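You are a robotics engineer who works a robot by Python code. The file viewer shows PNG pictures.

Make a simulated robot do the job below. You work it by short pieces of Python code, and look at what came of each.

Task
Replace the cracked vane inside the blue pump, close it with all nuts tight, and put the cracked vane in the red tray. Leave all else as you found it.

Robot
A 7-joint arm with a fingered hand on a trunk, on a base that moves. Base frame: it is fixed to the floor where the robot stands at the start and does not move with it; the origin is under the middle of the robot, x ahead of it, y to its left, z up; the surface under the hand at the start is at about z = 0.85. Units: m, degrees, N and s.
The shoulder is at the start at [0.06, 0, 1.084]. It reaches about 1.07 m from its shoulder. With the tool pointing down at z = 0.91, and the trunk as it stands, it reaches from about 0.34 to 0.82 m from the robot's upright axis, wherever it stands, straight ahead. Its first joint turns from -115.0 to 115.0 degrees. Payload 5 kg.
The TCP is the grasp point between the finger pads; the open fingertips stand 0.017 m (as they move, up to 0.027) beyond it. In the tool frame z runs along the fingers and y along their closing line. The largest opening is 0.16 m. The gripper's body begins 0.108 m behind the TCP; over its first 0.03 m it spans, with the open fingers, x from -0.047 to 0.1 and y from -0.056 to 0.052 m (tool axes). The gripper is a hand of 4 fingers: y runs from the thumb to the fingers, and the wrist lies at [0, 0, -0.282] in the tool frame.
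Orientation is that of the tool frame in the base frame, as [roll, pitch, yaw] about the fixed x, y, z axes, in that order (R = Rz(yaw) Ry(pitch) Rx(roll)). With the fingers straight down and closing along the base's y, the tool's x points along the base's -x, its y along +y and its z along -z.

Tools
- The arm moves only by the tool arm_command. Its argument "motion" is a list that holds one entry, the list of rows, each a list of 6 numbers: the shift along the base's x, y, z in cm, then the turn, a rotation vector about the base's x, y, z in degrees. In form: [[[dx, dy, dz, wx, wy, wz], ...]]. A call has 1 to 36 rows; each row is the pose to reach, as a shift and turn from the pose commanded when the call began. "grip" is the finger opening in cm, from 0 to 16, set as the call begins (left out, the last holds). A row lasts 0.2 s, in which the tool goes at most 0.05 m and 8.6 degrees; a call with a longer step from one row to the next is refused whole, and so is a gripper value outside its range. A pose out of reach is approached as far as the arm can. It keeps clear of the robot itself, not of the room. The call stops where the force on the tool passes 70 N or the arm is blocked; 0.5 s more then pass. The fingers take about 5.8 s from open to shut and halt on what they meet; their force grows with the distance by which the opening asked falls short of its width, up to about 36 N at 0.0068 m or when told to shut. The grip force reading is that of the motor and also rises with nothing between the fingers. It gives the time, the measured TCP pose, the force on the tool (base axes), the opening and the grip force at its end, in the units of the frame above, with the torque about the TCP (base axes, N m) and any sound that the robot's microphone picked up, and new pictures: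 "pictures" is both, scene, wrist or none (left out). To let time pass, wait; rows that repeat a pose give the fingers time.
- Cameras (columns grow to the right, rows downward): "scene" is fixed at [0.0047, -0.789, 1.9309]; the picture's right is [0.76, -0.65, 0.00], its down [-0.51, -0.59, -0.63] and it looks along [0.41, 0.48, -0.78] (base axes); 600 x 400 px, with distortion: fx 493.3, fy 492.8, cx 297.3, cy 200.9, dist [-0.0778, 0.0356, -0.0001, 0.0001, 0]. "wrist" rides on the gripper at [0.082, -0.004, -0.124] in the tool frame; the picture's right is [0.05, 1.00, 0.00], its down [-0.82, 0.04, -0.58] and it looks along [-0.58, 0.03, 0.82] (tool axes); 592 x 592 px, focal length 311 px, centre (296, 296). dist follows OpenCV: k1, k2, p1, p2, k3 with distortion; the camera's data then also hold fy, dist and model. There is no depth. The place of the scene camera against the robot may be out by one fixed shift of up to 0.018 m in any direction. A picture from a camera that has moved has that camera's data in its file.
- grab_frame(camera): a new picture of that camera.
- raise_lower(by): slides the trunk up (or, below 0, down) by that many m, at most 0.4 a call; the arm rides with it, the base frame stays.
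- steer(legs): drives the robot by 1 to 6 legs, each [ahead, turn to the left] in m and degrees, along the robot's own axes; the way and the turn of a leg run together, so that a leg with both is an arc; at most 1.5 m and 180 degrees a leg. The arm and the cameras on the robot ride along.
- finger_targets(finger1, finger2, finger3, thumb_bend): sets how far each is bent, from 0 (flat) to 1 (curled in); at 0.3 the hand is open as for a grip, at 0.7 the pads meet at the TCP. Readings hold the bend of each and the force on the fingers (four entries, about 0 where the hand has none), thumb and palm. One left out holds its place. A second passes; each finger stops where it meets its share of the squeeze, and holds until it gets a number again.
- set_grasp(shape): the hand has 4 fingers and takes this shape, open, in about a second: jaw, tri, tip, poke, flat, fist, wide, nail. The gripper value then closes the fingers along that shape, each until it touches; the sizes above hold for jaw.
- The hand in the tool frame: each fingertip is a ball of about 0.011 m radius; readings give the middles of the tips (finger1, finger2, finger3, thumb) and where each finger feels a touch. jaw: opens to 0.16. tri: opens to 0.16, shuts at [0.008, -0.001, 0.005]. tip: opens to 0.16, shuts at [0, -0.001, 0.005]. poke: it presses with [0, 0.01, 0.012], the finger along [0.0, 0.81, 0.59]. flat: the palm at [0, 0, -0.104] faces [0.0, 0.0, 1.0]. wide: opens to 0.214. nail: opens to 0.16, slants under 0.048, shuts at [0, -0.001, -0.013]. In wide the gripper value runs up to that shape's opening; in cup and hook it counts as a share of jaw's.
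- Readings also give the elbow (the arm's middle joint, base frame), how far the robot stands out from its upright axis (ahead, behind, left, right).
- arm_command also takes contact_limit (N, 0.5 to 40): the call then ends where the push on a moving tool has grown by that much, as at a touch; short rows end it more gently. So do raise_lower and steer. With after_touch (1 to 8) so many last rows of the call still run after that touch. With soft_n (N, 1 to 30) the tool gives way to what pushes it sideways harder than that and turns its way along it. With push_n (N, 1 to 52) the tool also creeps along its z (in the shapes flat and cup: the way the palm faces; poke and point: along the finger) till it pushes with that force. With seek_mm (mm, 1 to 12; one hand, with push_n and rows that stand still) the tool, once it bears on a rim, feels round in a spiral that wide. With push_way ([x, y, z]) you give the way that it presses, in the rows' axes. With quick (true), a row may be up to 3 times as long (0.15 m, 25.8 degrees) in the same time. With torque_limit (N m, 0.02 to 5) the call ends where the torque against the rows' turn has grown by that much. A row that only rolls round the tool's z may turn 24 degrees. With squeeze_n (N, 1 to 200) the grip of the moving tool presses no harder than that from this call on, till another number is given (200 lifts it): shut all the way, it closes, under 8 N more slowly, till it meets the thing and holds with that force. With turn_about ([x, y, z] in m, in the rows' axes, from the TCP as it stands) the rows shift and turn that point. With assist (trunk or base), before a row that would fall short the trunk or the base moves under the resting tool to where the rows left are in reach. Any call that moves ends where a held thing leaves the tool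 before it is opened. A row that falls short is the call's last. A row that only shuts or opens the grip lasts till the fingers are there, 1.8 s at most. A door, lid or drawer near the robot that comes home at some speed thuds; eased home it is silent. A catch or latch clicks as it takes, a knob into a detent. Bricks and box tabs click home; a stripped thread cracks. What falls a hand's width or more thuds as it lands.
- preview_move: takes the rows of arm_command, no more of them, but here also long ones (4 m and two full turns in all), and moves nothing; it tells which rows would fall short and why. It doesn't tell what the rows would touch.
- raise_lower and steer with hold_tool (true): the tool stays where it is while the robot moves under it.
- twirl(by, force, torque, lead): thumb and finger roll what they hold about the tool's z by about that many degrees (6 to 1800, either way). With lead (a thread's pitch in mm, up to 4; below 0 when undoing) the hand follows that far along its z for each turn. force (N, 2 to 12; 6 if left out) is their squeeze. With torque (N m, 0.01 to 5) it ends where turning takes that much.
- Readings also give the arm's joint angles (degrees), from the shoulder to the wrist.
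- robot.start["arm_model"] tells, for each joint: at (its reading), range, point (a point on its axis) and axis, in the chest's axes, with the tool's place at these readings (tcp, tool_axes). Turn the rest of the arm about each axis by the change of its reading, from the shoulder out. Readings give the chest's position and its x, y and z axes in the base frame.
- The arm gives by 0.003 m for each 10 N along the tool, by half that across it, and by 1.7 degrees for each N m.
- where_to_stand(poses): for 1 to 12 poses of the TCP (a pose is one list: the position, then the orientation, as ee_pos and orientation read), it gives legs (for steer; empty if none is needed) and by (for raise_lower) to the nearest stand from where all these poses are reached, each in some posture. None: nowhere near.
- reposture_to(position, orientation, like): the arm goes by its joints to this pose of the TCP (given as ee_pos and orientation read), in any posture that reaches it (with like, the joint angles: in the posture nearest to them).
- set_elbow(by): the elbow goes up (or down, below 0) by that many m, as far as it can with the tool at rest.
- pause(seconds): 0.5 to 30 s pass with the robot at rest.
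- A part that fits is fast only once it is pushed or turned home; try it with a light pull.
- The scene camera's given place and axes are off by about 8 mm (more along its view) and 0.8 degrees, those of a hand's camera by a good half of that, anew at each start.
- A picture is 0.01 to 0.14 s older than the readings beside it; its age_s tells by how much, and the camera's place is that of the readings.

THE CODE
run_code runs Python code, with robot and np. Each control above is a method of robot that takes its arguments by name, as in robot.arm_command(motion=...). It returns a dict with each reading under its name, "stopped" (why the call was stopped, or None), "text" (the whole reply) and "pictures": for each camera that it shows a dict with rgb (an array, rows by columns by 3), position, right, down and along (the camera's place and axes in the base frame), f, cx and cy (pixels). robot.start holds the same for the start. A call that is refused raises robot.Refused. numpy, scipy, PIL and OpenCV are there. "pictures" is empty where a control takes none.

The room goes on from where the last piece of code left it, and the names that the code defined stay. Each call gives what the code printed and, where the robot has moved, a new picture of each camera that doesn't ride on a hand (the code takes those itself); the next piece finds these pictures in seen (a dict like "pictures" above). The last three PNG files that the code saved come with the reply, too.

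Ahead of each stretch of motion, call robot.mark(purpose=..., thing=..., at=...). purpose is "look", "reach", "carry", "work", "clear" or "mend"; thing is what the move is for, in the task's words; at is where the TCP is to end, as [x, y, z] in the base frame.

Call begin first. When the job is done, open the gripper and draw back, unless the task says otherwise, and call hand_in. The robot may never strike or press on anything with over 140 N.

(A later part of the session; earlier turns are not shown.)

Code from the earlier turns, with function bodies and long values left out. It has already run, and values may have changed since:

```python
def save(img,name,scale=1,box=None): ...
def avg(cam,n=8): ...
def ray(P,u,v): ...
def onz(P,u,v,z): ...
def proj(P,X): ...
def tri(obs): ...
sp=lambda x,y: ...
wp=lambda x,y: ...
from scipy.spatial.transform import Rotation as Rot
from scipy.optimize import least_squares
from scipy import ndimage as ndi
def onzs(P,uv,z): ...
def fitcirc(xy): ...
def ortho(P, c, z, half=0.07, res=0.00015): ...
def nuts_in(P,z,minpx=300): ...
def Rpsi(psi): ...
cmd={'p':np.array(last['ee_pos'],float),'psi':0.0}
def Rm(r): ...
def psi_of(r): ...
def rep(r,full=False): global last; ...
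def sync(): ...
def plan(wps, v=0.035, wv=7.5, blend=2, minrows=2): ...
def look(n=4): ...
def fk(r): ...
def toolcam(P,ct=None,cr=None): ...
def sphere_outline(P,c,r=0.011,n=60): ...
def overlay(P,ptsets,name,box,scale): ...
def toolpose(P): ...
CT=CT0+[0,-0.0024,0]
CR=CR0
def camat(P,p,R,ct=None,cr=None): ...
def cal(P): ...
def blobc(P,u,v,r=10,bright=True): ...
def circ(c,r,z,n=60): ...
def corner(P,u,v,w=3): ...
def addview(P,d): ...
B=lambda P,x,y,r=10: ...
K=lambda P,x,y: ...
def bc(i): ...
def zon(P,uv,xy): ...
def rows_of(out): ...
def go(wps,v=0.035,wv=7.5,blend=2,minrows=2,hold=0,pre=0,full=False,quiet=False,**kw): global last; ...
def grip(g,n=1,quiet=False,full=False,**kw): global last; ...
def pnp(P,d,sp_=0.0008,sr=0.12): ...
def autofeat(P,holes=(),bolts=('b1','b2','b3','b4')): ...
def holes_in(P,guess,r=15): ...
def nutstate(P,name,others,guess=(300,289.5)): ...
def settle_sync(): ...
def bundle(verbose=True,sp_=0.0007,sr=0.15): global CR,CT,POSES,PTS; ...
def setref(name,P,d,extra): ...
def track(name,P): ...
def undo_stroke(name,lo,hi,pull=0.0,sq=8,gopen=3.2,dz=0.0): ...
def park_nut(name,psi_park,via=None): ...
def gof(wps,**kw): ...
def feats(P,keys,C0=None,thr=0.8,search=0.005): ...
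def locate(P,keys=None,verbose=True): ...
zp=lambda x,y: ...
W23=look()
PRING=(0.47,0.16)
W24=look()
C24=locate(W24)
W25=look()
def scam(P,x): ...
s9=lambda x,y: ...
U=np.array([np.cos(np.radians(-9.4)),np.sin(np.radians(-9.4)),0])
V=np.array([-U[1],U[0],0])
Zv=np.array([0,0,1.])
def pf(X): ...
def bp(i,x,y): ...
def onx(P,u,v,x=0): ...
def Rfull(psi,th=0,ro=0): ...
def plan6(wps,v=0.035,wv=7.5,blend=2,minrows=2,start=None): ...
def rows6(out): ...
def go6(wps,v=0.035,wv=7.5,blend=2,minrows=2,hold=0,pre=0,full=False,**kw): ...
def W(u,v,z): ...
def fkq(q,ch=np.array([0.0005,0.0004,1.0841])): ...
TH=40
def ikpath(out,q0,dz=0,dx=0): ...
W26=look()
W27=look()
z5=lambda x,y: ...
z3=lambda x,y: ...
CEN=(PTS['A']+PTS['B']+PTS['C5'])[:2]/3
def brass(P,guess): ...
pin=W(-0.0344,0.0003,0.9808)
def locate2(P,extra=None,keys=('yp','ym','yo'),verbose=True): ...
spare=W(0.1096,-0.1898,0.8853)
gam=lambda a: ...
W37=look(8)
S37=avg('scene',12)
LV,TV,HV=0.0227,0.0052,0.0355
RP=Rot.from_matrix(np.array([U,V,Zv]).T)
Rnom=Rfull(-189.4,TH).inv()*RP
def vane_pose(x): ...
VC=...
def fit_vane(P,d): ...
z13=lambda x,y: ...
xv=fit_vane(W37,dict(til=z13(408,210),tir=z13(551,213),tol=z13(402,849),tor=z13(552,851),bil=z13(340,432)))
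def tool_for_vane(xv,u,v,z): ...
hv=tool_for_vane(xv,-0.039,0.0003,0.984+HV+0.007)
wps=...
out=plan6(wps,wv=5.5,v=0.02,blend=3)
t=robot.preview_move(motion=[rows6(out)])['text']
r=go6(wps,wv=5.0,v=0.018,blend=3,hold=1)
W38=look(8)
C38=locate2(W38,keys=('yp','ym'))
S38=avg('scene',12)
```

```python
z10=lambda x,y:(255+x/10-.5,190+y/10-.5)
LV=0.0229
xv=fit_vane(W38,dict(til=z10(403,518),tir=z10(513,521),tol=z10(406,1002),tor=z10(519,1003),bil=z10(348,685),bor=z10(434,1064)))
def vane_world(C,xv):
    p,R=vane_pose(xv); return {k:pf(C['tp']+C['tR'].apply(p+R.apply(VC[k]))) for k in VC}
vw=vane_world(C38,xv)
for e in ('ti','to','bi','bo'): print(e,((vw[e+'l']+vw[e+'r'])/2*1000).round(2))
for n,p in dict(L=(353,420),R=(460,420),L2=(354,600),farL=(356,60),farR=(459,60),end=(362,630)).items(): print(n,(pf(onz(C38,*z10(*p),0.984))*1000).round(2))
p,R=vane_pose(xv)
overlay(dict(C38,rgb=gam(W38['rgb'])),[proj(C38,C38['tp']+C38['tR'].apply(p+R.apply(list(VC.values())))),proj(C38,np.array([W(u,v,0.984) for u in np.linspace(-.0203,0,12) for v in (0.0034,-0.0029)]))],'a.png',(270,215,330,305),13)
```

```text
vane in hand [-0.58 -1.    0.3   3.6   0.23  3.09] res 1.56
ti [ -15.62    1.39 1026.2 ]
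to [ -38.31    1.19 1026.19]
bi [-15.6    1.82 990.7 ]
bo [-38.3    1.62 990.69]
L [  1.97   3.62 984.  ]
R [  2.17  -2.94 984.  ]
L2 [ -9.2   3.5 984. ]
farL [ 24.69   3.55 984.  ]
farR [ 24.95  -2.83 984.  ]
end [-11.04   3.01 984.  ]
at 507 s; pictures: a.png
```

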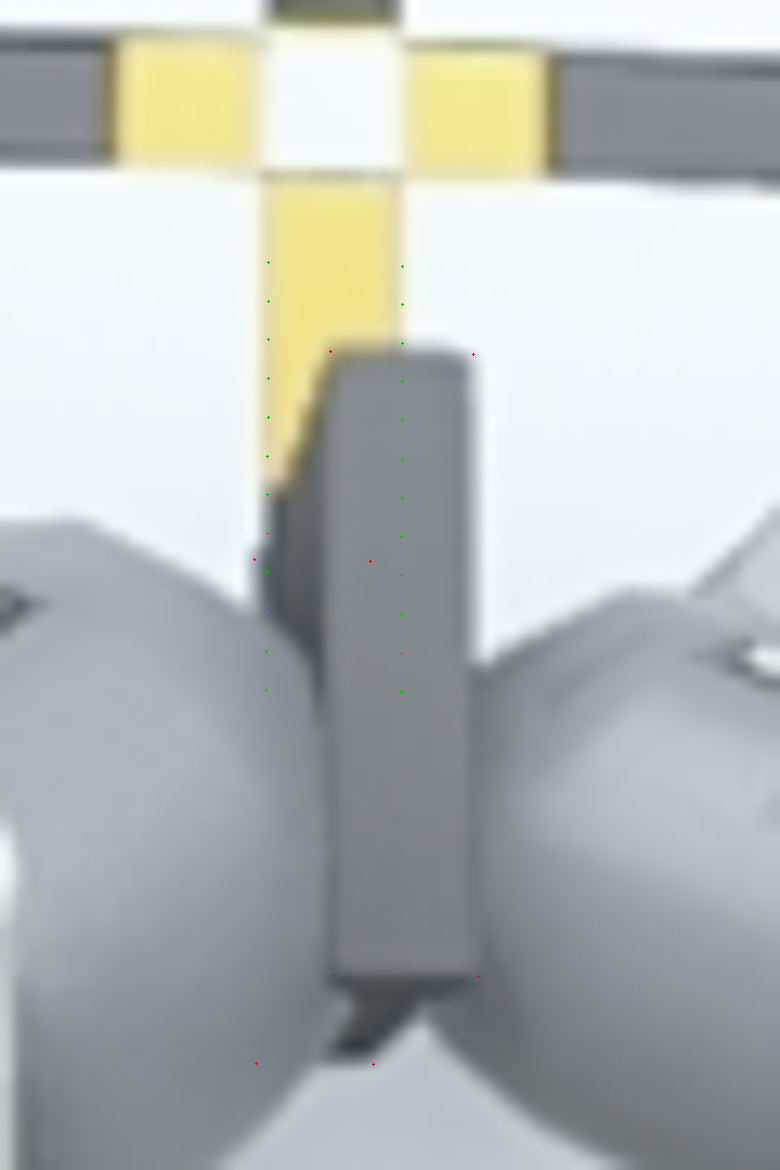

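```python
def angs(R,g=None):
    g=g if g is not None else [cmd['psi'],cmd['th'],cmd['ro']]
    return least_squares(lambda a:(Rfull(*a)*R.inv()).as_rotvec(),g).x
def rel_target(C,tgt):
    a=angs(C['tR']); return (*(cmd['p']+np.array(tgt[:3])-C['tp']),*(np.array([cmd['psi'],cmd['th'],cmd['ro']])+np.array(tgt[3:])-a))
tg=rel_target(C38,tool_for_vane(xv,-0.0372,0.0004,0.984+HV+0.0022)); print(pf(tg[:3]),tg[3:],cmd)
r=go6([tg],v=0.0015,blend=1,hold=1)
W39=look(8); C39=locate2(W39,keys=('yp','ym'))
def show_vane(C,name='a.png',box=(270,215,330,305),sc=13):
    vw=vane_world(C,xv)
    for e in ('ti','to','bi','bo'): print(e,((vw[e+'l']+vw[e+'r'])/2*1000).round(2))
    p,R=vane_pose(xv)
    overlay(dict(C,rgb=gam(C['rgb'])),[proj(C,C['tp']+C['tR'].apply(p+R.apply(list(VC.values())))),proj(C,np.array([W(u,v,0.984) for u in np.linspace(-.0203,0,8) for v in (0.0035,-0.0029)]))],name,box,sc)
show_vane(C39)
```

```text
[-0.036   0.0003  1.0177] (np.float64(-189.50426392149504), np.float64(40.537159958297565), np.float64(-4.465846989782733)) {'p': array([ 0.4733, -0.1627,  1.0222]), 'psi': np.float64(-189.5830622812014), 'tilt': None, 'th': np.float64(40.557973364989316), 'ro': np.float64(-3.5668382842641977)}
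t 508.7 pos [0.4719, -0.1634, 1.0182] ori [175.2, -40.4, -9.5] F [0.2, -0.4, 0.4] T [-0.03, -0.02, -0.02] w 0.0031 ff [0.0, 10.0, 0.1, 0.1, 9.9, 0.0] tips [0.0003, 0.0098, 0.0062] [0.0, -0.0134, 0.0039] stop None {}
   joints [18.4, -6.6, 0.9, 120.1, -6.6, 29.9, 75.5]
located [-0.0354  0.0007  1.0179] [175.21 -40.48  -9.42] reading [-0.0363  0.0009  1.0176] cmd [-0.036   0.0003  1.0177] ['h1', 'h2', 'h3', 'sA', 'pBL', 'yp', 'ym'] 0.98
ti [ -14.38   -0.09 1020.34]
to [ -37.08   -0.08 1020.25]
bi [-14.23  -0.13 984.84]
bo [-36.93  -0.13 984.75]
at 509 s; pictures: scene, a.png
```

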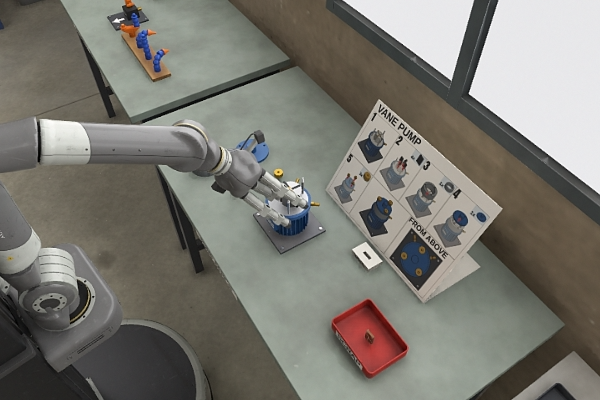

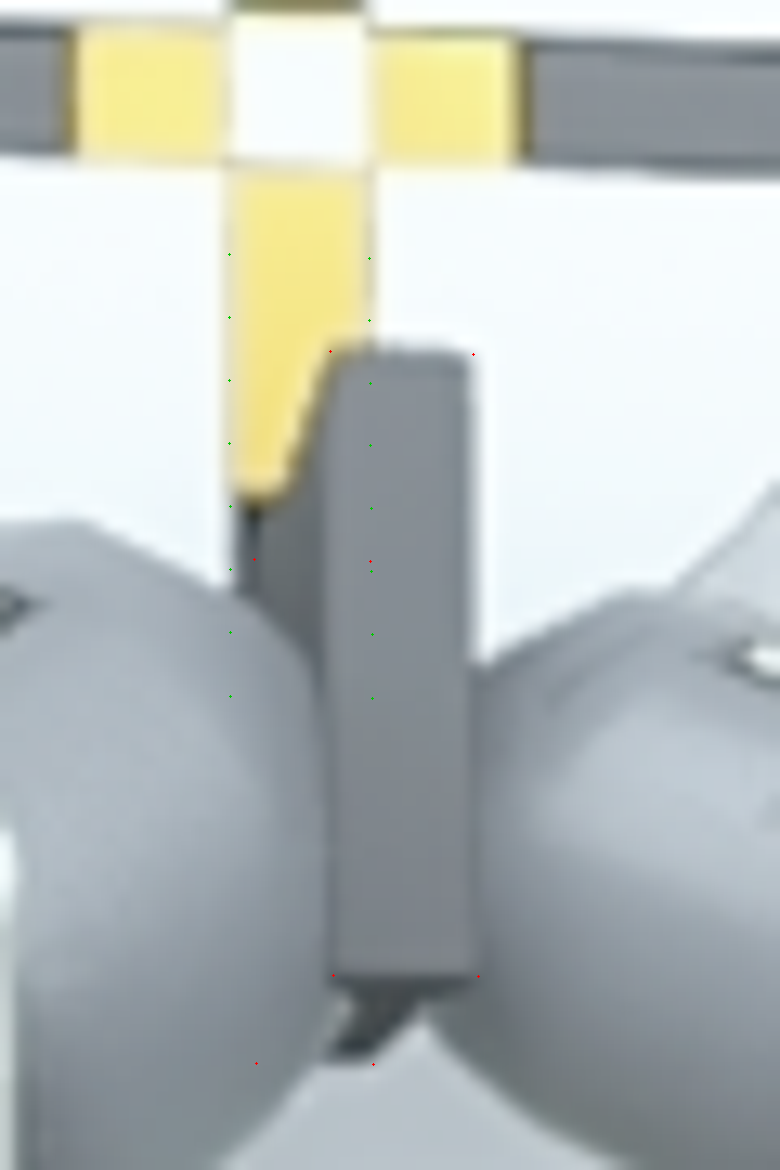

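```python
def here(du=0,dv=0,dz=0): return (*(cmd['p']+du*U+dv*V+dz*Zv),cmd['psi'],cmd['th'],cmd['ro'])
r=go6([here(0,0.00055,0)],v=0.001,blend=1,minrows=2)
W40=look(6); C40=locate2(W40,keys=('yp','ym')); show_vane(C40)
vw=vane_world(C40,xv); e=(vw['bil'][1]+vw['bir'][1])/2-0.0004
if abs(e)<0.00035:
    robot.mark(purpose='work',thing='spare vane into the rotor slot',at=[float(x) for x in pin])
    r=go6([here(0,0,-0.008)],v=0.0008,blend=1,contact_limit=1.5)
    W41=look(6); C41=locate2(W41,keys=('yp','ym')); show_vane(C41,'b.png')
```

```text
t 509.1 pos [0.4719, -0.1633, 1.0183] ori [175.2, -40.4, -9.5] F [0.6, 0.7, -0.2] T [0.01, 0.02, 0.02] w 0.0031 ff [0.1, 9.9, 0.0, 0.0, 9.9, 0.1] tips [0.0003, 0.0098, 0.0062] [0.0, -0.0134, 0.0039] stop None {}
   joints [18.4, -6.6, 0.9, 120.1, -6.6, 29.9, 75.5]
located [-0.0359  0.001   1.0177] [175.19 -40.52  -9.44] reading [-0.0362  0.0009  1.0176] cmd [-0.036   0.0009  1.0177] ['h1', 'h2', 'h3', 'sA', 'pBL', 'yp', 'ym'] 0.83
ti [ -14.85    0.26 1020.14]
to [ -37.55    0.28 1020.03]
bi [-14.68   0.21 984.64]
bo [-37.38   0.23 984.53]
t 511.7 pos [0.4736, -0.164, 1.01] ori [175.2, -40.4, -9.5] F [0.4, -0.7, -0.5] T [0.03, -0.03, 0.0] w 0.0031 ff [0.0, 9.9, 0.0, 0.0, 9.8, 0.0] tips [0.0003, 0.0098, 0.0062] [0.0, -0.0134, 0.0039] stop None {}
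   joints [18.3, -6.1, 0.9, 120.8, -6.2, 28.4, 75.9]
located [-0.0351  0.0011  1.0094] [175.19 -40.51  -9.44] reading [-0.0345  0.0014  1.0091] cmd [-0.036   0.0009  1.0097] ['h1', 'h2', 'h3', 'sA', 'sC', 'pBL', 'yp', 'ym'] 0.84
ti [ -14.07    0.31 1011.89]
to [ -36.77    0.33 1011.78]
bi [-13.9    0.26 976.39]
bo [-36.6    0.28 976.28]
at 512 s; pictures: scene, a.png, b.png
```

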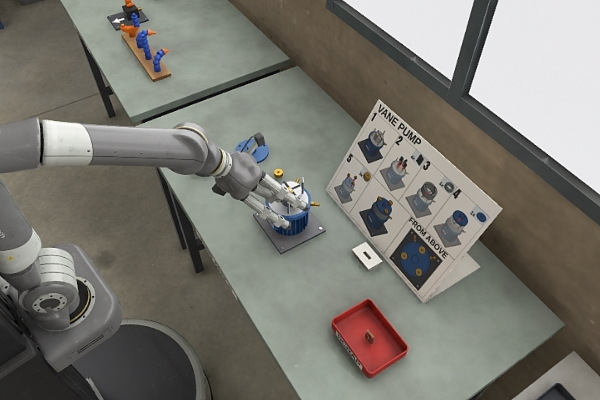

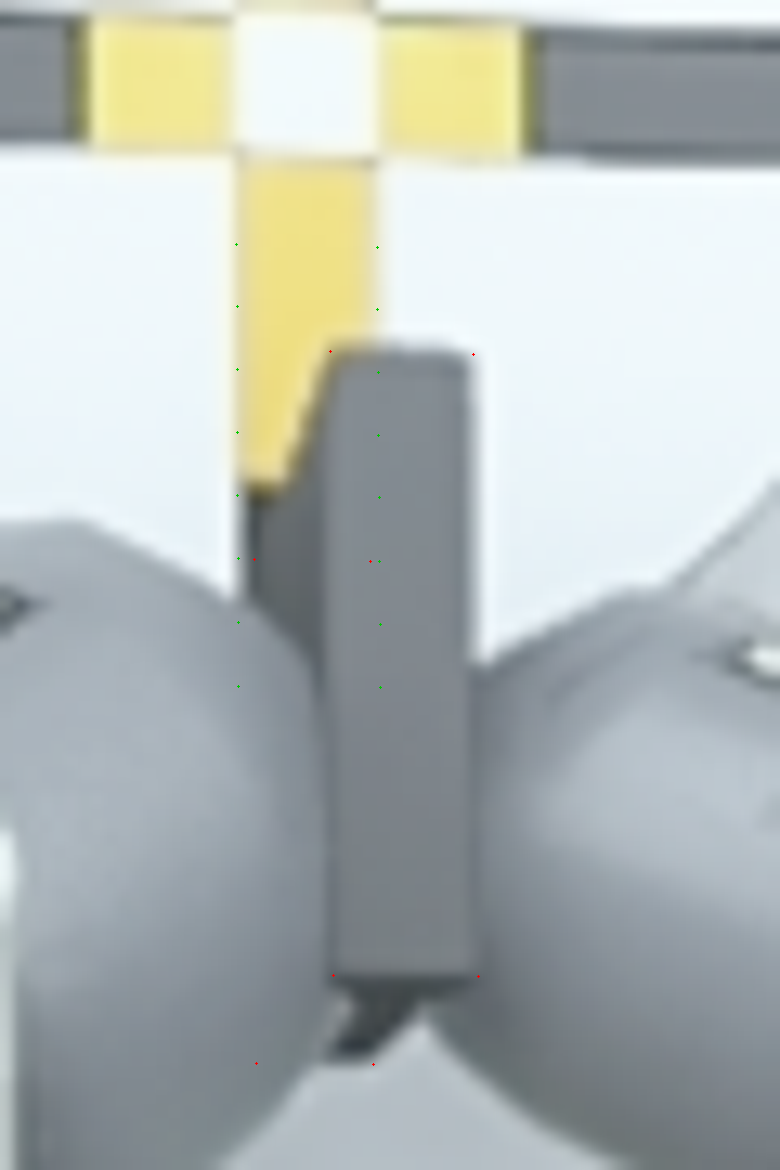

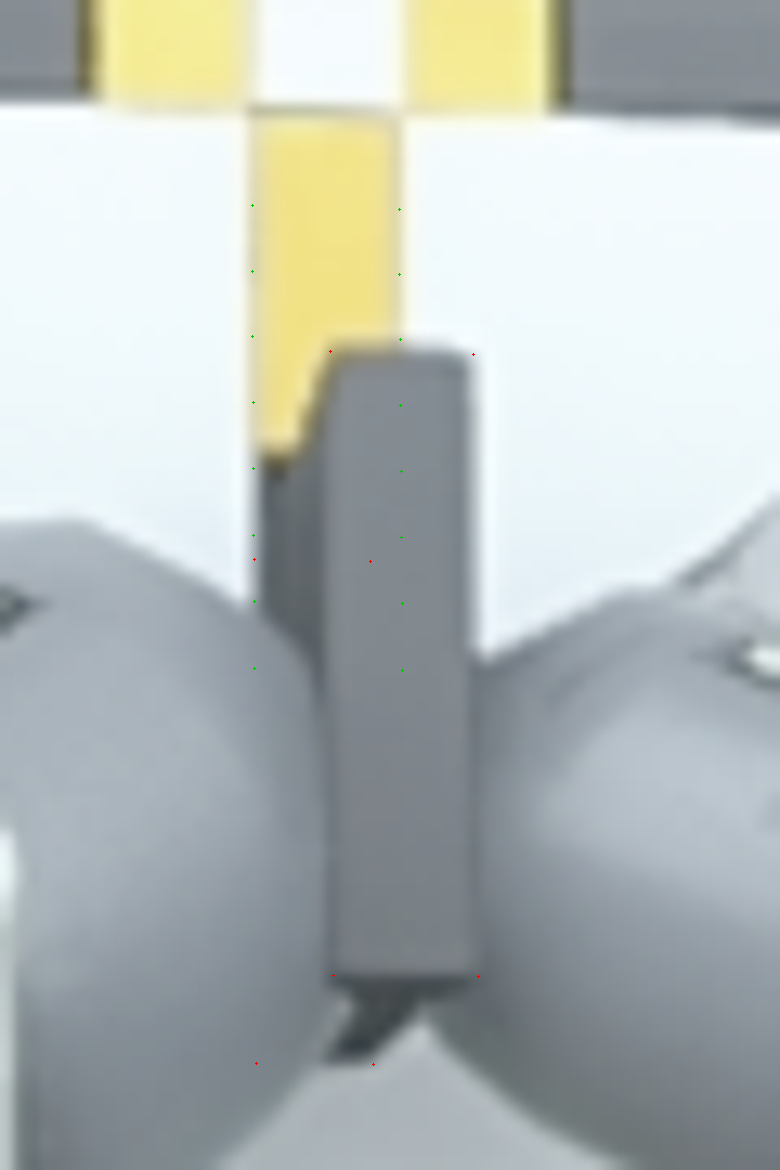

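```python
r=go6([here(-0.001,0,-0.022),here(-0.001,0,-0.026),here(-0.001,0,-0.0305)],v=0.003,blend=3,contact_limit=2.5,full=True)
W42=look(6); C42=locate2(W42); show_vane(C42,'b.png',(255,205,345,315),10)
```

```text
t: 515.8
ee_pos: [0.4731, -0.1627, 0.9807]
orientation: [175.2, -40.4, -9.5]
wrist_force: [0.1, -0.6, 1.6]
wrist_torque: [-0.01, 0.02, -0.01]
gripper_width: 0.0032
finger_force: 13.5
shape: tip
bend: [0.27, 0.7, 0.27, 0.69]
finger forces: [0.1, 12.0, 0.0, 0.0, 11.9, 0.0]
fingertips: [[0.0297, 0.0938, 0.005], [0.0003, 0.0098, 0.0062], [-0.0306, 0.0947, 0.0037], [0.0002, -0.0127, 0.0027]]
touch: [-, [0.0, 0.0037, 0.0045], -, [-0.0002, -0.0027, 0.0042]]
joint angles: [18.3, -4.6, 0.9, 123.9, -4.8, 23.1, 77.3]
elbow: [-0.0482, -0.0004, 1.3517]
joints allow a turn about the tool's z of: [100.0, -290.0]
trunk travel left (down, up): [-0.573, 0.417]
robot x, y, heading: [-0.1153, 0.0021, -0.1]
stands out: [0.616, 0.302, 0.345, 0.345]
chest position: [-0.1171, -0.0001, 0.9634]
chest axes: [[1.0, 0.002, 0.0], [-0.002, 1.0, 0.0], [0.0, 0.0, 1.0]]
stopped in row 17: the force on the tool changed by as much as was asked; the commanded pose now lies on the row's line, as far along as the tool got
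   joints [18.3, -4.6, 0.9, 123.9, -4.8, 23.1, 77.3]
located [-0.0363  0.0015  0.9793] [174.91 -40.51  -9.24] reading [-0.0365  0.002   0.9802] cmd [-0.037   0.0009  0.9807] ['h1', 'h2', 'h3', 'sA', 'sB', 'sC', 'pBL', 'yp', 'ym', 'yo'] 0.73
ti [-15.29   0.71 981.78]
to [-37.99   0.73 981.67]
bi [-15.12   0.53 946.28]
bo [-37.82   0.55 946.17]
at 516 s; pictures: scene, b.png
```

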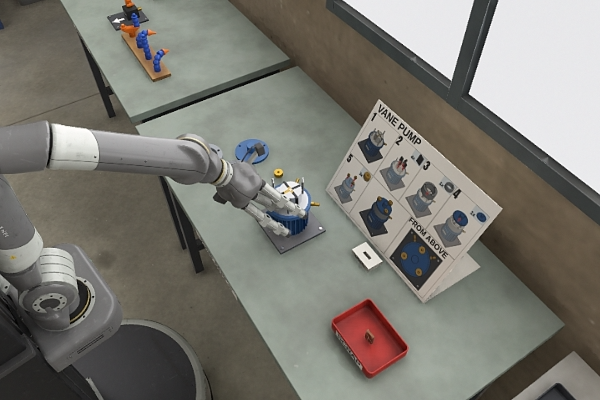

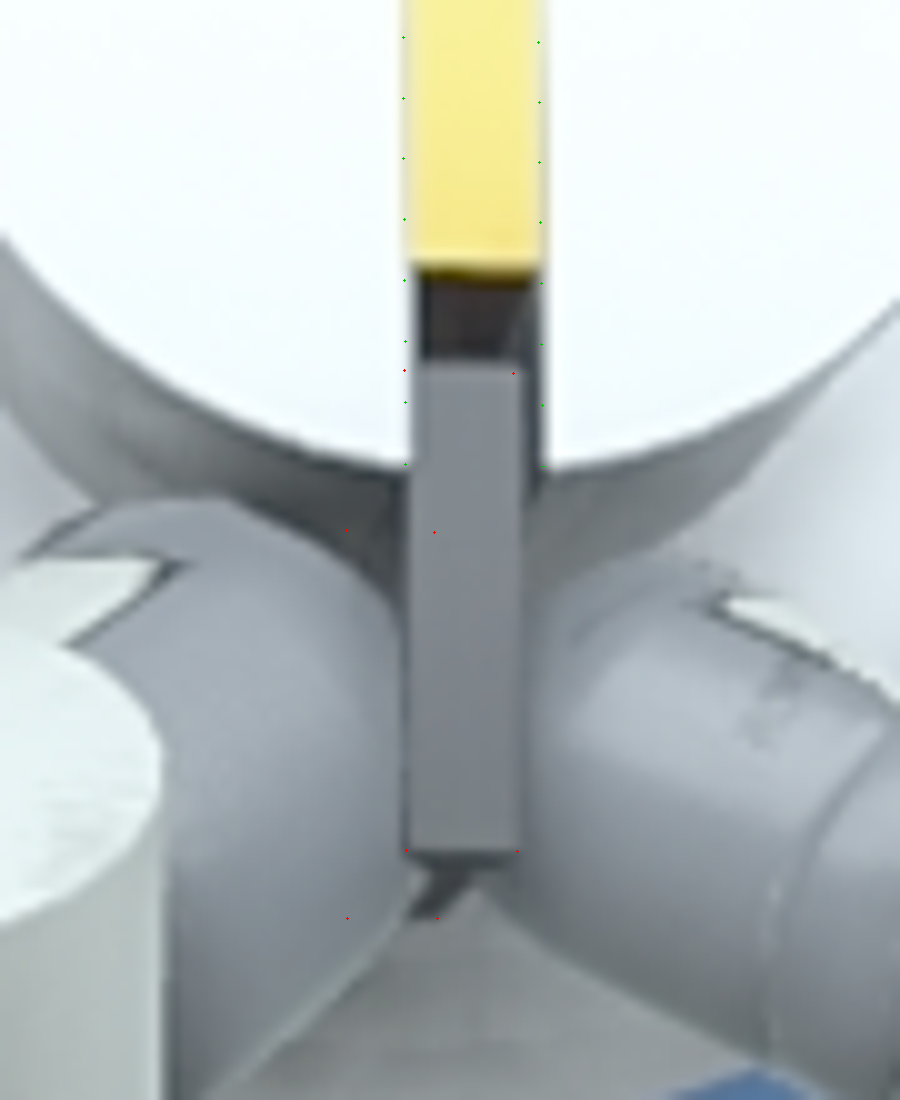

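```python
grip(1.3,n=1)
P=look(4); save(gam(P['rgb'][205:315,255:345]),'a.png',8)
ang=(cmd['psi'],cmd['th'],cmd['ro'])
r=go6([(*W(-0.0525,0.0004,0.9735),*ang)],v=0.005,blend=2)
if r['stopped']: r=go6([(*W(-0.0525,0.0004,0.9735),*ang)],v=0.005,blend=2)
grip(0,n=1,squeeze_n=10)
W43=look(6); C43=locate2(W43); save(gam(W43['rgb'][170:315,245:355]),'b.png',8)
```

```text
t 517.3 pos [0.4719, -0.1631, 0.9809] ori [175.2, -40.4, -9.5] F [-0.2, 0.8, -0.4] T [0.01, 0.0, -0.02] w 0.0127 ff [0.1, 0.1, 0.1, 0.1, 0.0, 0.0] tips [-0.0001, 0.0161, 0.0051] [-0.0004, -0.0188, 0.0036] stop None {}
t 518.9 pos [0.4564, -0.1602, 0.9741] ori [175.2, -40.4, -9.5] F [0.1, -0.5, 0.4] T [0.0, 0.04, -0.01] w 0.0138 ff [0.0, 0.1, 0.0, 0.0, 0.0, 0.0] tips [-0.0001, 0.0161, 0.0051] [-0.0004, -0.0188, 0.0036] stop None {}
   joints [18.2, -6.4, 0.5, 126.9, -3.7, 21.8, 76.6]
t 520.2 pos [0.4564, -0.1603, 0.9741] ori [175.2, -40.4, -9.5] F [0.3, -0.1, -0.9] T [0.0, 0.01, 0.01] w 0.0 ff [0.0, 0.0, 0.0, 0.1, 0.0, 0.0] tips [0.0001, 0.0077, 0.0071] [0.0003, -0.0119, 0.0044] stop None {}
located [-0.0519  0.0012  0.9722] [174.96 -40.55  -9.29] reading [-0.0535  0.0017  0.973 ] cmd [-0.0525  0.0004  0.9735] ['h1', 'h2', 'h3', 'sA', 'sB', 'sC', 'pBL', 'yp', 'ym', 'yo'] 0.78
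at 520 s; pictures: scene, a.png, b.png
```

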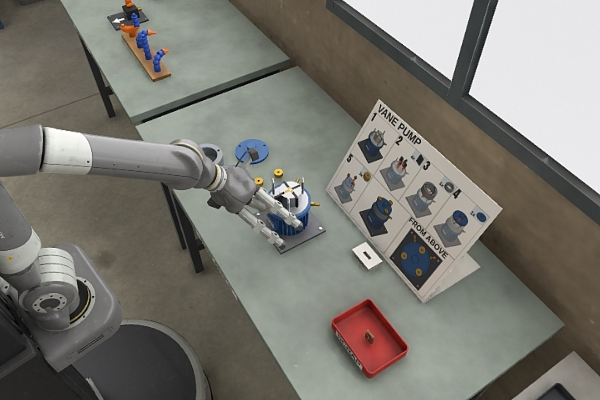

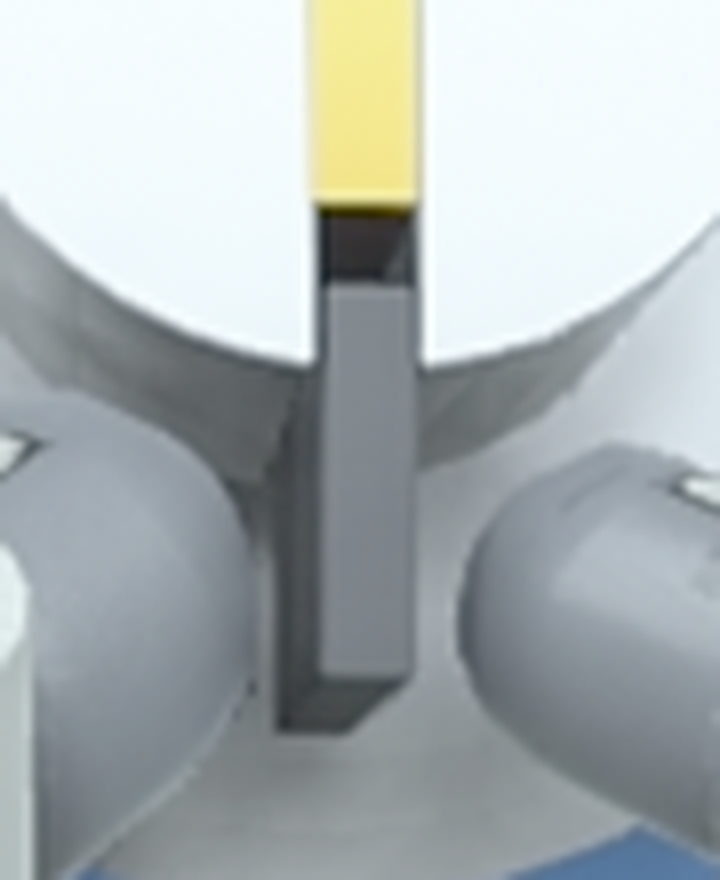

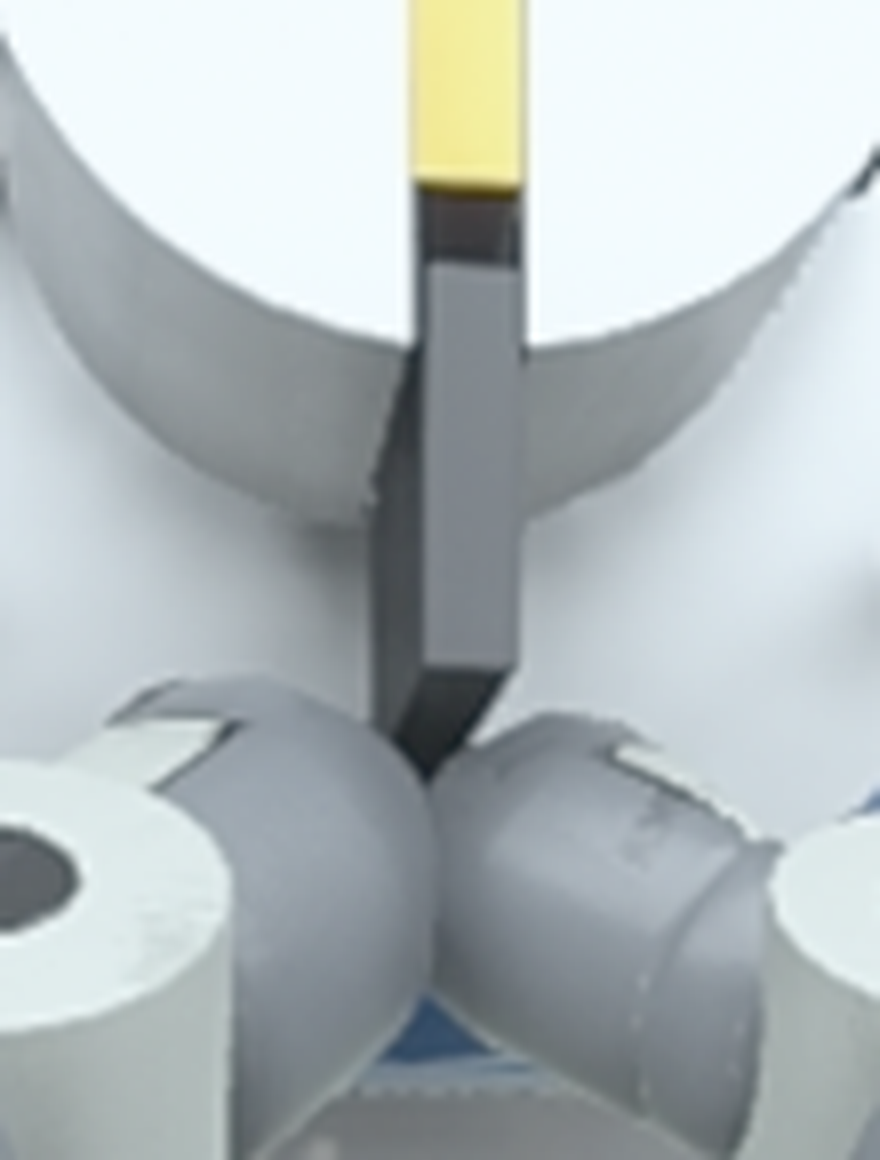

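```python
r=go6([(*W(-0.050,-0.0005,0.9735),*ang),(*W(-0.042,-0.0005,0.9735),*ang)],v=0.0008,blend=1,contact_limit=2.0); print(r.get('touch'))
W44=look(6); C44=locate2(W44); save(gam(W44['rgb'][170:315,245:355]),'b.png',8)
```

```text
t 523.3 pos [0.4641, -0.1625, 0.9742] ori [175.2, -40.4, -9.5] F [-0.4, 0.4, 0.7] T [0.03, -0.02, 0.01] w 0.0 ff [0.1, 0.0, 0.0, 0.0, 0.1, 0.0] tips [-0.0005, 0.007, 0.0069] [0.0003, -0.0119, 0.0044] stop stopped in row 13: the force on the tool changed by as much as was asked; the commanded pose now lies on the row's line, as far along as the tool got {}
   joints [18.2, -5.4, 0.4, 125.9, -3.7, 21.9, 76.4]
None
located [-0.0455 -0.0001  0.9725] [174.96 -40.55  -9.3 ] reading [-0.0461 -0.0006  0.9728] cmd [-0.0462 -0.0005  0.9735] ['h1', 'h2', 'h3', 'sA', 'sB', 'sC', 'pBL', 'yp', 'ym', 'yo'] 0.67
at 523 s; pictures: scene, b.png
```

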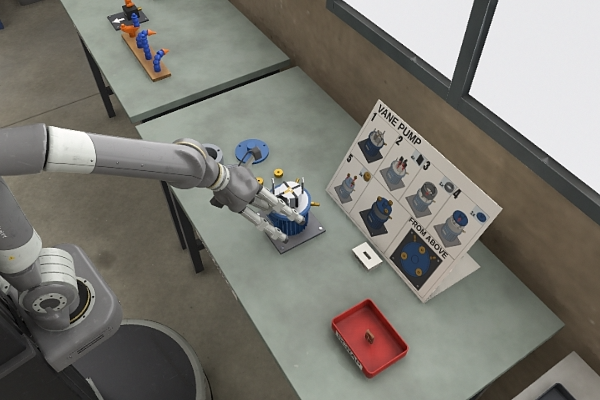

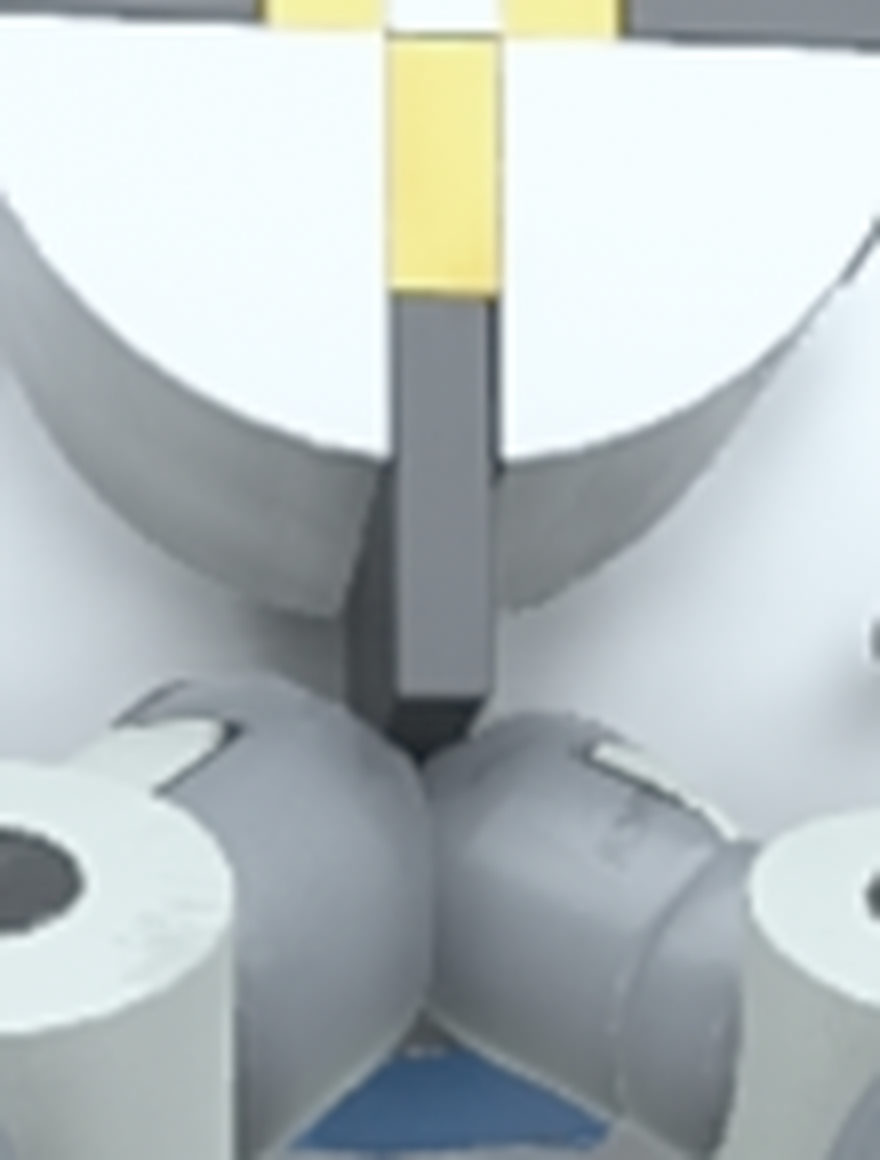

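```python
robot.mark(purpose='clear',thing='spare vane',at=[float(x) for x in W(-0.075,0,1.0)])
r=go6([(*W(-0.058,-0.0005,0.976),*ang),(*W(-0.075,0,1.0),*ang)],v=0.008,blend=2)
W45=look(6); C45=locate2(W45)
overlay(dict(C45,rgb=gam(W45['rgb'])),[proj(C45,np.array([W(u,v,z) for u in (-.0338,-.0111) for v in (0.003,-0.0024) for z in (0.984,0.9485)]))],'a.png',(220,100,380,250),7)
robot.mark(purpose='reach',thing='pump ring',at=[*PRING,0.881])
wps=[(*W(-0.09,0.01,1.05),-182,38,-3),(0.44,0.0,1.075,-105,20,0),(0.4702,0.161,0.97,-10,0,0),(0.4702,0.161,0.935,-10,0,0)]
out=plan6(wps,wv=7.2,v=0.025); t=robot.preview_move(motion=[rows6(out)])['text']; print(len(out),t)
```

```text
t 525.4 pos [0.4358, -0.1585, 1.0] ori [175.2, -40.4, -9.5] F [-0.7, -0.1, -0.3] T [0.01, 0.0, 0.01] w 0.0 ff [0.1, 0.0, 0.1, 0.0, 0.0, 0.0] tips [0.0004, 0.0074, 0.006] [0.0003, -0.0119, 0.0044] stop None {}
   joints [18.3, -11.2, -0.1, 127.2, -4.4, 27.1, 74.2]
located [-0.0732  0.0002  0.9993] [174.97 -40.49  -9.33] reading [-0.0748  0.0009  0.9998] cmd [-0.075  0.     1.   ] ['h1', 'h2', 'h3', 'sA', 'sC', 'pBL', 'yp', 'ym', 'yo'] 0.45
31 every row is in reach
fingertips at the last pose, as now bent (base frame): [[0.459, 0.273, 0.938], [0.471, 0.168, 0.929], [0.518, 0.264, 0.939], [0.468, 0.149, 0.931]]
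at 525 s; pictures: scene, a.png
```

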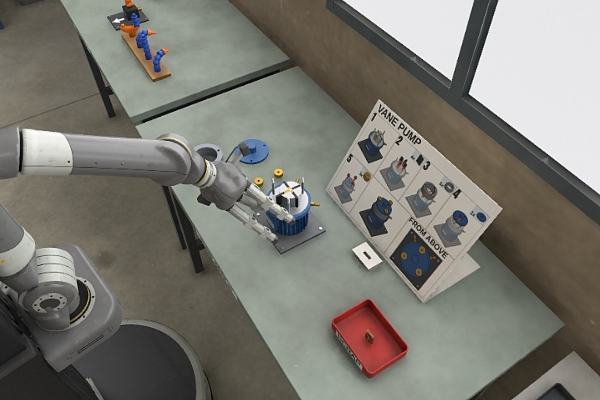

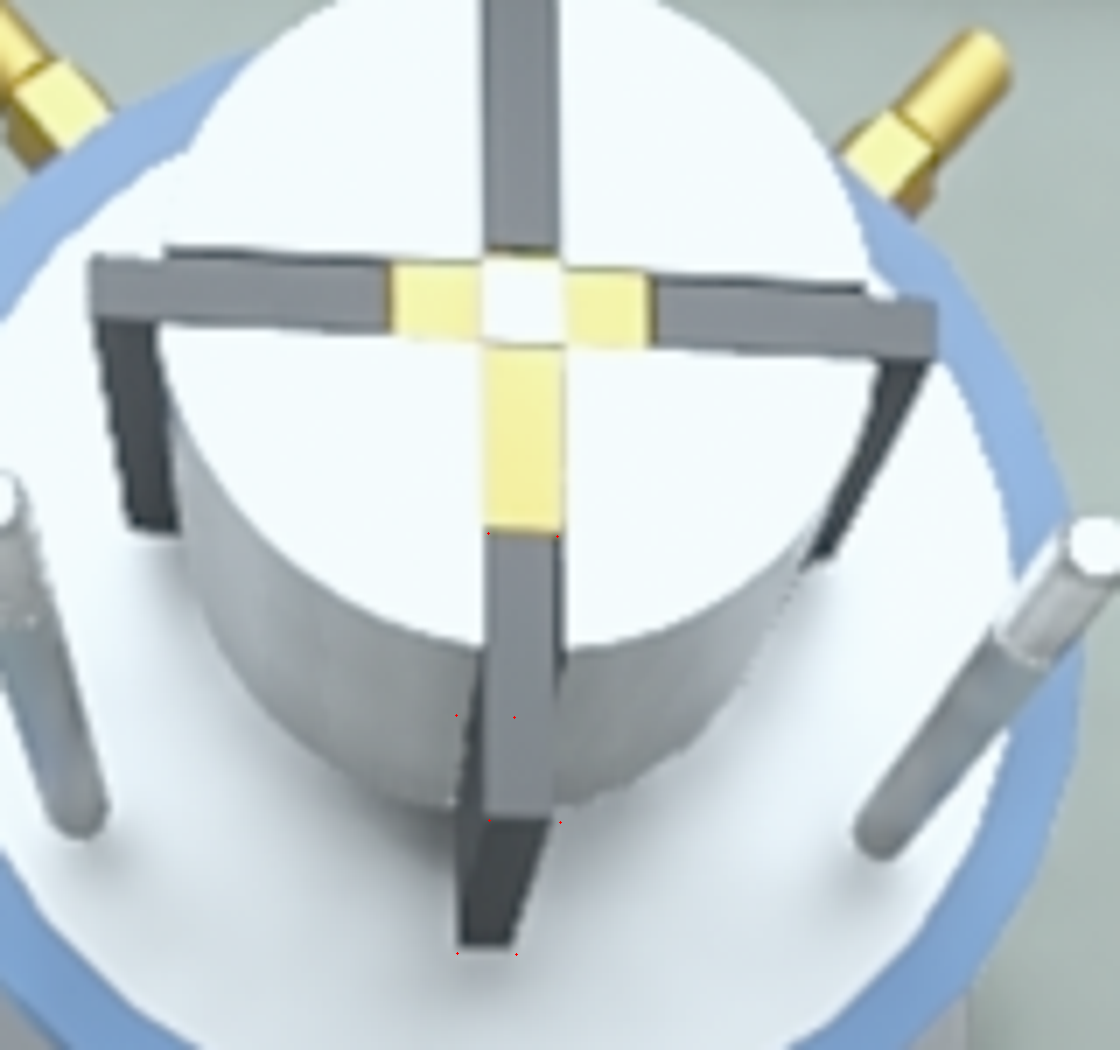

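```python
r=go6(wps,wv=7.2,v=0.025,grip=16,hold=1)
rep(robot.set_grasp(shape='jaw'))
W46=look(6); print(toolpose(W46)[0],toolpose(W46)[1].as_euler('xyz',degrees=True))
def ring_holes(C,z,c,yaw=-9.4,r=0.0429,dark=True,half=0.008):
    # centres of the three dark holes, on the plane z
    out=[]
    for k in range(3):
        a=np.radians(yaw+120*k); q=np.array([c[0]+r*np.cos(a),c[1]+r*np.sin(a)])
        for it in range(2):
            o=ortho(C,q,z,half,0.0001).astype(float).mean(2); n=len(o); Y,X=np.mgrid[:n,:n]; rr=np.hypot(X-n/2,Y-n/2)
            bg=np.median(o[(rr>52)&(rr<62)]); lo=np.percentile(o[rr<50],10); m=ndi.binary_fill_holes(o<lo+(bg-lo)*0.45); L,nl=ndi.label(m)
            i=np.argmax(np.bincount(L[rr<35],minlength=2)[1:])+1; yy,xx=np.nonzero(L==i); q=q+np.array([-(yy.mean()-(n-1)/2),-(xx.mean()-(n-1)/2)])*0.0001
        out.append([*q,2*np.sqrt(len(xx)/np.pi)*0.1])
    out=np.array(out); cc=out[:,:2].mean(0); dd=out[:,:2]-cc
    ya=np.mean((np.degrees(np.arctan2(dd[:,1],dd[:,0]))-120*np.arange(3)-yaw+180)%360-180)+yaw
    return cc,ya,np.hypot(*dd.T)*1000,out[:,2]
for P in (W25,W26,W27,W46):
    C=cal(P); print(C['tp'],ring_holes(C,0.8845,(0.4705,0.161)))
print(C24['tp'],ring_holes(C24,C24['tp'][2]+0.0035,CEN))
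```

```text
t 531.9 pos [0.4713, 0.1636, 0.9355] ori [179.6, 0.1, 170.2] F [0.6, 0.2, 0.9] T [0.03, -0.04, 0.0] w 0.1589 ff [0.1, 0.1, 0.1, 0.1, 0.0, 0.0] tips [0.0, 0.0916, 0.0062] [0.0001, -0.0933, 0.0039] stop None {}
   joints [-11.9, 19.9, 6.3, 90.2, -25.7, 82.8, -85.5]
t 532.8 pos [0.4693, 0.1623, 0.9346] ori [179.6, 0.1, 170.2] F [0.3, 0.8, 0.6] T [0.06, 0.03, 0.0] w 0.1594 ff [0.0, 0.0, 0.0, 0.0, 0.1, 0.0] tips [0.0, 0.0916, 0.0062] [0.0001, -0.0933, 0.0039] stop None {}
[0.4701 0.1611 0.9342] [179.6709  -0.1265 170.2311]
[0.4711 0.1613 0.8811] (array([0.4721, 0.1609]), np.float64(-9.48289040531732), array([43.5539, 43.2841, 43.3092]), array([6.6832, 6.9172, 6.8348]))
[0.4702 0.161  0.8786] (array([0.4702, 0.1604]), np.float64(-9.620791409166046), array([43.0433, 42.8486, 42.8879]), array([6.646 , 6.7769, 6.8255]))
[0.4711 0.1624 0.9773] (array([0.4687, 0.1607]), np.float64(-9.435697192456306), array([42.8322, 42.7207, 42.7333]), array([6.8813, 6.6008, 6.6651]))
[0.4701 0.1611 0.9342] (array([0.4692, 0.1602]), np.float64(-9.448440844236107), array([43.0409, 43.0341, 42.9031]), array([6.5456, 6.6507, 6.7467]))
[ 0.5095 -0.1687  1.0593] (array([ 0.5097, -0.169 ]), np.float64(-9.37457587449018), array([42.8737, 42.8185, 42.7544]), array([6.4928, 6.7411, 6.725 ]))
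at 533 s; pictures: scene
```

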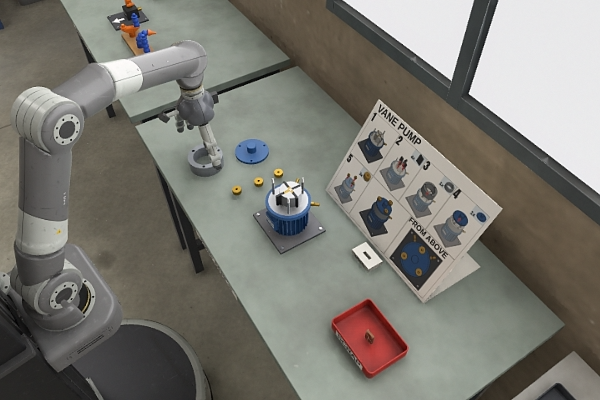

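```python
pr=(0.4695,0.1603)
go6([(*pr,0.8812,-10.1)],v=0.008,blend=2,grip=11.6,squeeze_n=25)
g=grip(7.0,n=2); print(g.get('touch'))
robot.mark(purpose='carry',thing='pump ring',at=[*CEN,0.98])
wps=[(*pr,0.97,-10.1),(0.49,-0.03,1.065,-10.1),(CEN[0],CEN[1]-0.0003,1.062,-10.1),(CEN[0],CEN[1]-0.0003,1.044,-10.1)]
r=go6(wps,v=0.025,blend=3,hold=1)
W47=look(6); C47=locate(W47)
print(ring_holes(C47,C47['tp'][2]+0.0035,CEN))
save(np.hstack([W24['rgb'][120:420,150:460],W47['rgb'][120:420,150:460]]),'a.png',2.6)
```

```text
t 534.9 pos [0.4685, 0.1603, 0.8808] ori [179.6, 0.1, 170.2] F [0.6, -0.4, -0.5] T [-0.01, -0.01, 0.0] w 0.1146 ff [0.0, 0.1, 0.0, 0.0, 0.0, 0.0] tips [-0.0001, 0.0684, 0.0077] [-0.0002, -0.0713, 0.005] stop None {}
   joints [-11.6, 22.1, 6.5, 95.2, -23.0, 73.9, -82.0]
t 536.4 pos [0.4691, 0.1621, 0.8803] ori [179.6, 0.1, 170.2] F [0.2, 0.1, -0.3] T [0.04, -0.03, 0.0] w 0.0873 ff [6.8, 11.0, 6.9, 0.1, 25.2, 0.0] tips [-0.0001, 0.0567, 0.0057] [0.0004, -0.0612, 0.0042] stop None {}
[[0.0257, 0.0417, 0.0057], [0.0003, 0.0491, 0.006], [-0.0258, 0.0427, 0.0058], [0.0005, -0.0515, 0.0039]]
t 541.5 pos [0.5093, -0.1694, 1.0436] ori [179.7, 0.3, 169.9] F [0.4, -0.2, -3.3] T [0.01, 0.0, 0.01] w 0.0871 ff [7.1, 11.1, 7.0, 0.1, 25.3, 0.1] tips [-0.0001, 0.0567, 0.0057] [0.0004, -0.0612, 0.0042] stop None {}
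   joints [13.2, 24.4, -5.6, 67.6, -31.2, 106.4, -131.9]
located [ 0.5104 -0.1702  1.043 ] [179.7    0.11 169.81] reading [ 0.5111 -0.1713  1.0426] ['b1', 'b2', 'c1', 'c2', 'h1', 'h2'] 0.53
(array([ 0.5112, -0.1713]), np.float64(-9.808908094246963), array([43.7271, 43.3398, 43.3225]), array([6.666 , 6.9071, 6.8293]))
at 542 s; pictures: scene, a.png
```

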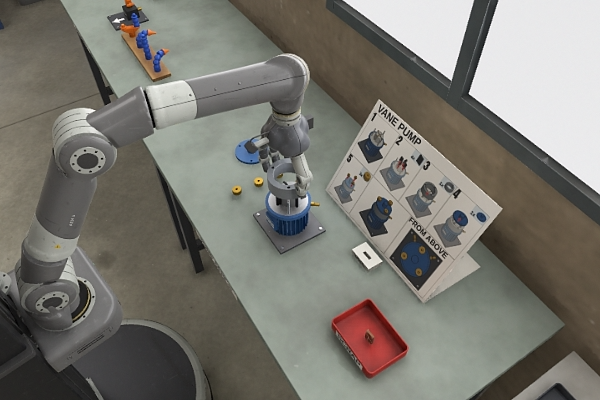

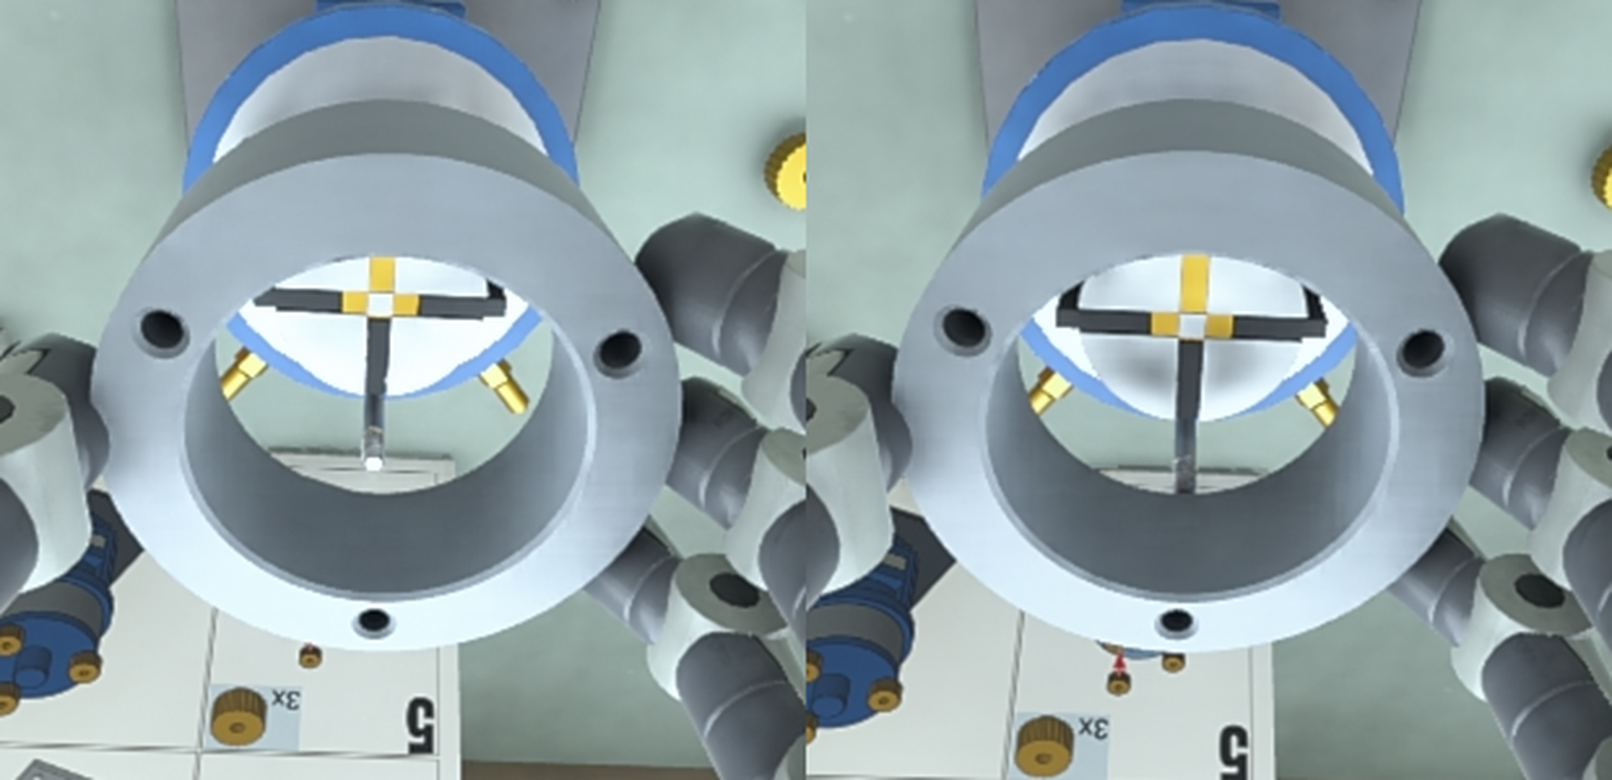

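```python
for P in (W23,W24,W47):
    C=locate2(P,keys=('yp','ym'))
    try: print('   ',C['tp'],ring_holes(C,C['tp'][2]+0.005,CEN))
    except Exception as e: print(e)
C47=C
```

```text
located [-0.0006  0.0009  0.9997] [179.69   0.09 170.06] reading [-0.0004  0.0011  1.0004] cmd [ 0.     -0.0003  1.044 ] ['h2', 'b1', 'b2', 'c1', 'c2', 'yp', 'ym'] 0.23
    [ 0.5092 -0.1688  0.9997] (array([ 0.5101, -0.1687]), np.float64(-9.159313432442534), array([42.1622, 42.9959, 43.6687]), array([6.6469, 5.3285, 6.4515]))
located [-0.0005  0.0012  1.0588] [179.77   0.03 170.11] reading [-0.0009  0.0014  1.0603] cmd [ 0.     -0.0003  1.044 ] ['h1', 'h2', 'sC', 'pBL', 'b1', 'b2', 'c1', 'c2', 'yp', 'ym'] 0.64
    [ 0.5093 -0.1686  1.0588] (array([ 0.5093, -0.169 ]), np.float64(-9.364684508400032), array([42.8615, 42.7244, 42.6637]), array([6.4968, 6.724 , 6.7174]))
located [ 0.0008 -0.0003  1.043 ] [179.69   0.12 169.81] reading [ 0.0017 -0.0012  1.0426] cmd [ 0.     -0.0003  1.044 ] ['h1', 'h2', 'b1', 'b2', 'c1', 'c2', 'yp', 'ym'] 0.55
    [ 0.5104 -0.1703  1.043 ] (array([ 0.5102, -0.1712]), np.float64(-9.813701972744832), array([43.1801, 42.7997, 42.7748]), array([6.5844, 6.8162, 6.7524]))
at 542 s; pictures: none, as the robot has not moved
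```

```python
x,y=cmd['p'][0]-0.0006,cmd['p'][1]+0.0016; ps=cmd['psi']+0.42
robot.mark(purpose='work',thing='pump ring onto the studs',at=[*CEN,0.98])
r=go6([(x,y,1.042,ps),(x,y,1.028,ps)],v=0.0013,blend=3,contact_limit=3)
W48=look(6); C48=locate2(W48,keys=('yp','ym')); print(C48['tp'],ring_holes(C48,C48['tp'][2]+0.005,CEN))
save(W48['rgb'][120:420,150:460],'a.png',3)
```

```text
t 544.5 pos [0.51, -0.1692, 1.0362] ori [179.7, 0.2, 170.3] F [-1.4, -0.7, -3.3] T [0.01, 0.02, -0.04] w 0.0871 ff [7.3, 11.3, 7.0, 0.0, 25.4, 0.0] tips [-0.0001, 0.0567, 0.0057] [0.0004, -0.0612, 0.0042] stop stopped in row 12: the force on the tool changed by as much as was asked; the commanded pose now lies on the row's line, as far along as the tool got {}
   joints [13.2, 24.4, -5.4, 68.8, -30.5, 104.9, -131.5]
located [0.0006 0.0009 1.0345] [179.68   0.07 170.33] reading [0.0009 0.0012 1.0338] cmd [-0.0008  0.0012  1.0362] ['h1', 'h2', 'b1', 'b2', 'c1', 'c2', 'yp', 'ym'] 0.61
[ 0.5104 -0.1691  1.0345] (array([ 0.5102, -0.17  ]), np.float64(-9.307201161116746), array([42.9527, 42.7846, 42.7651]), array([6.5436, 6.8321, 6.8134]))
at 544 s; pictures: scene, a.png
```

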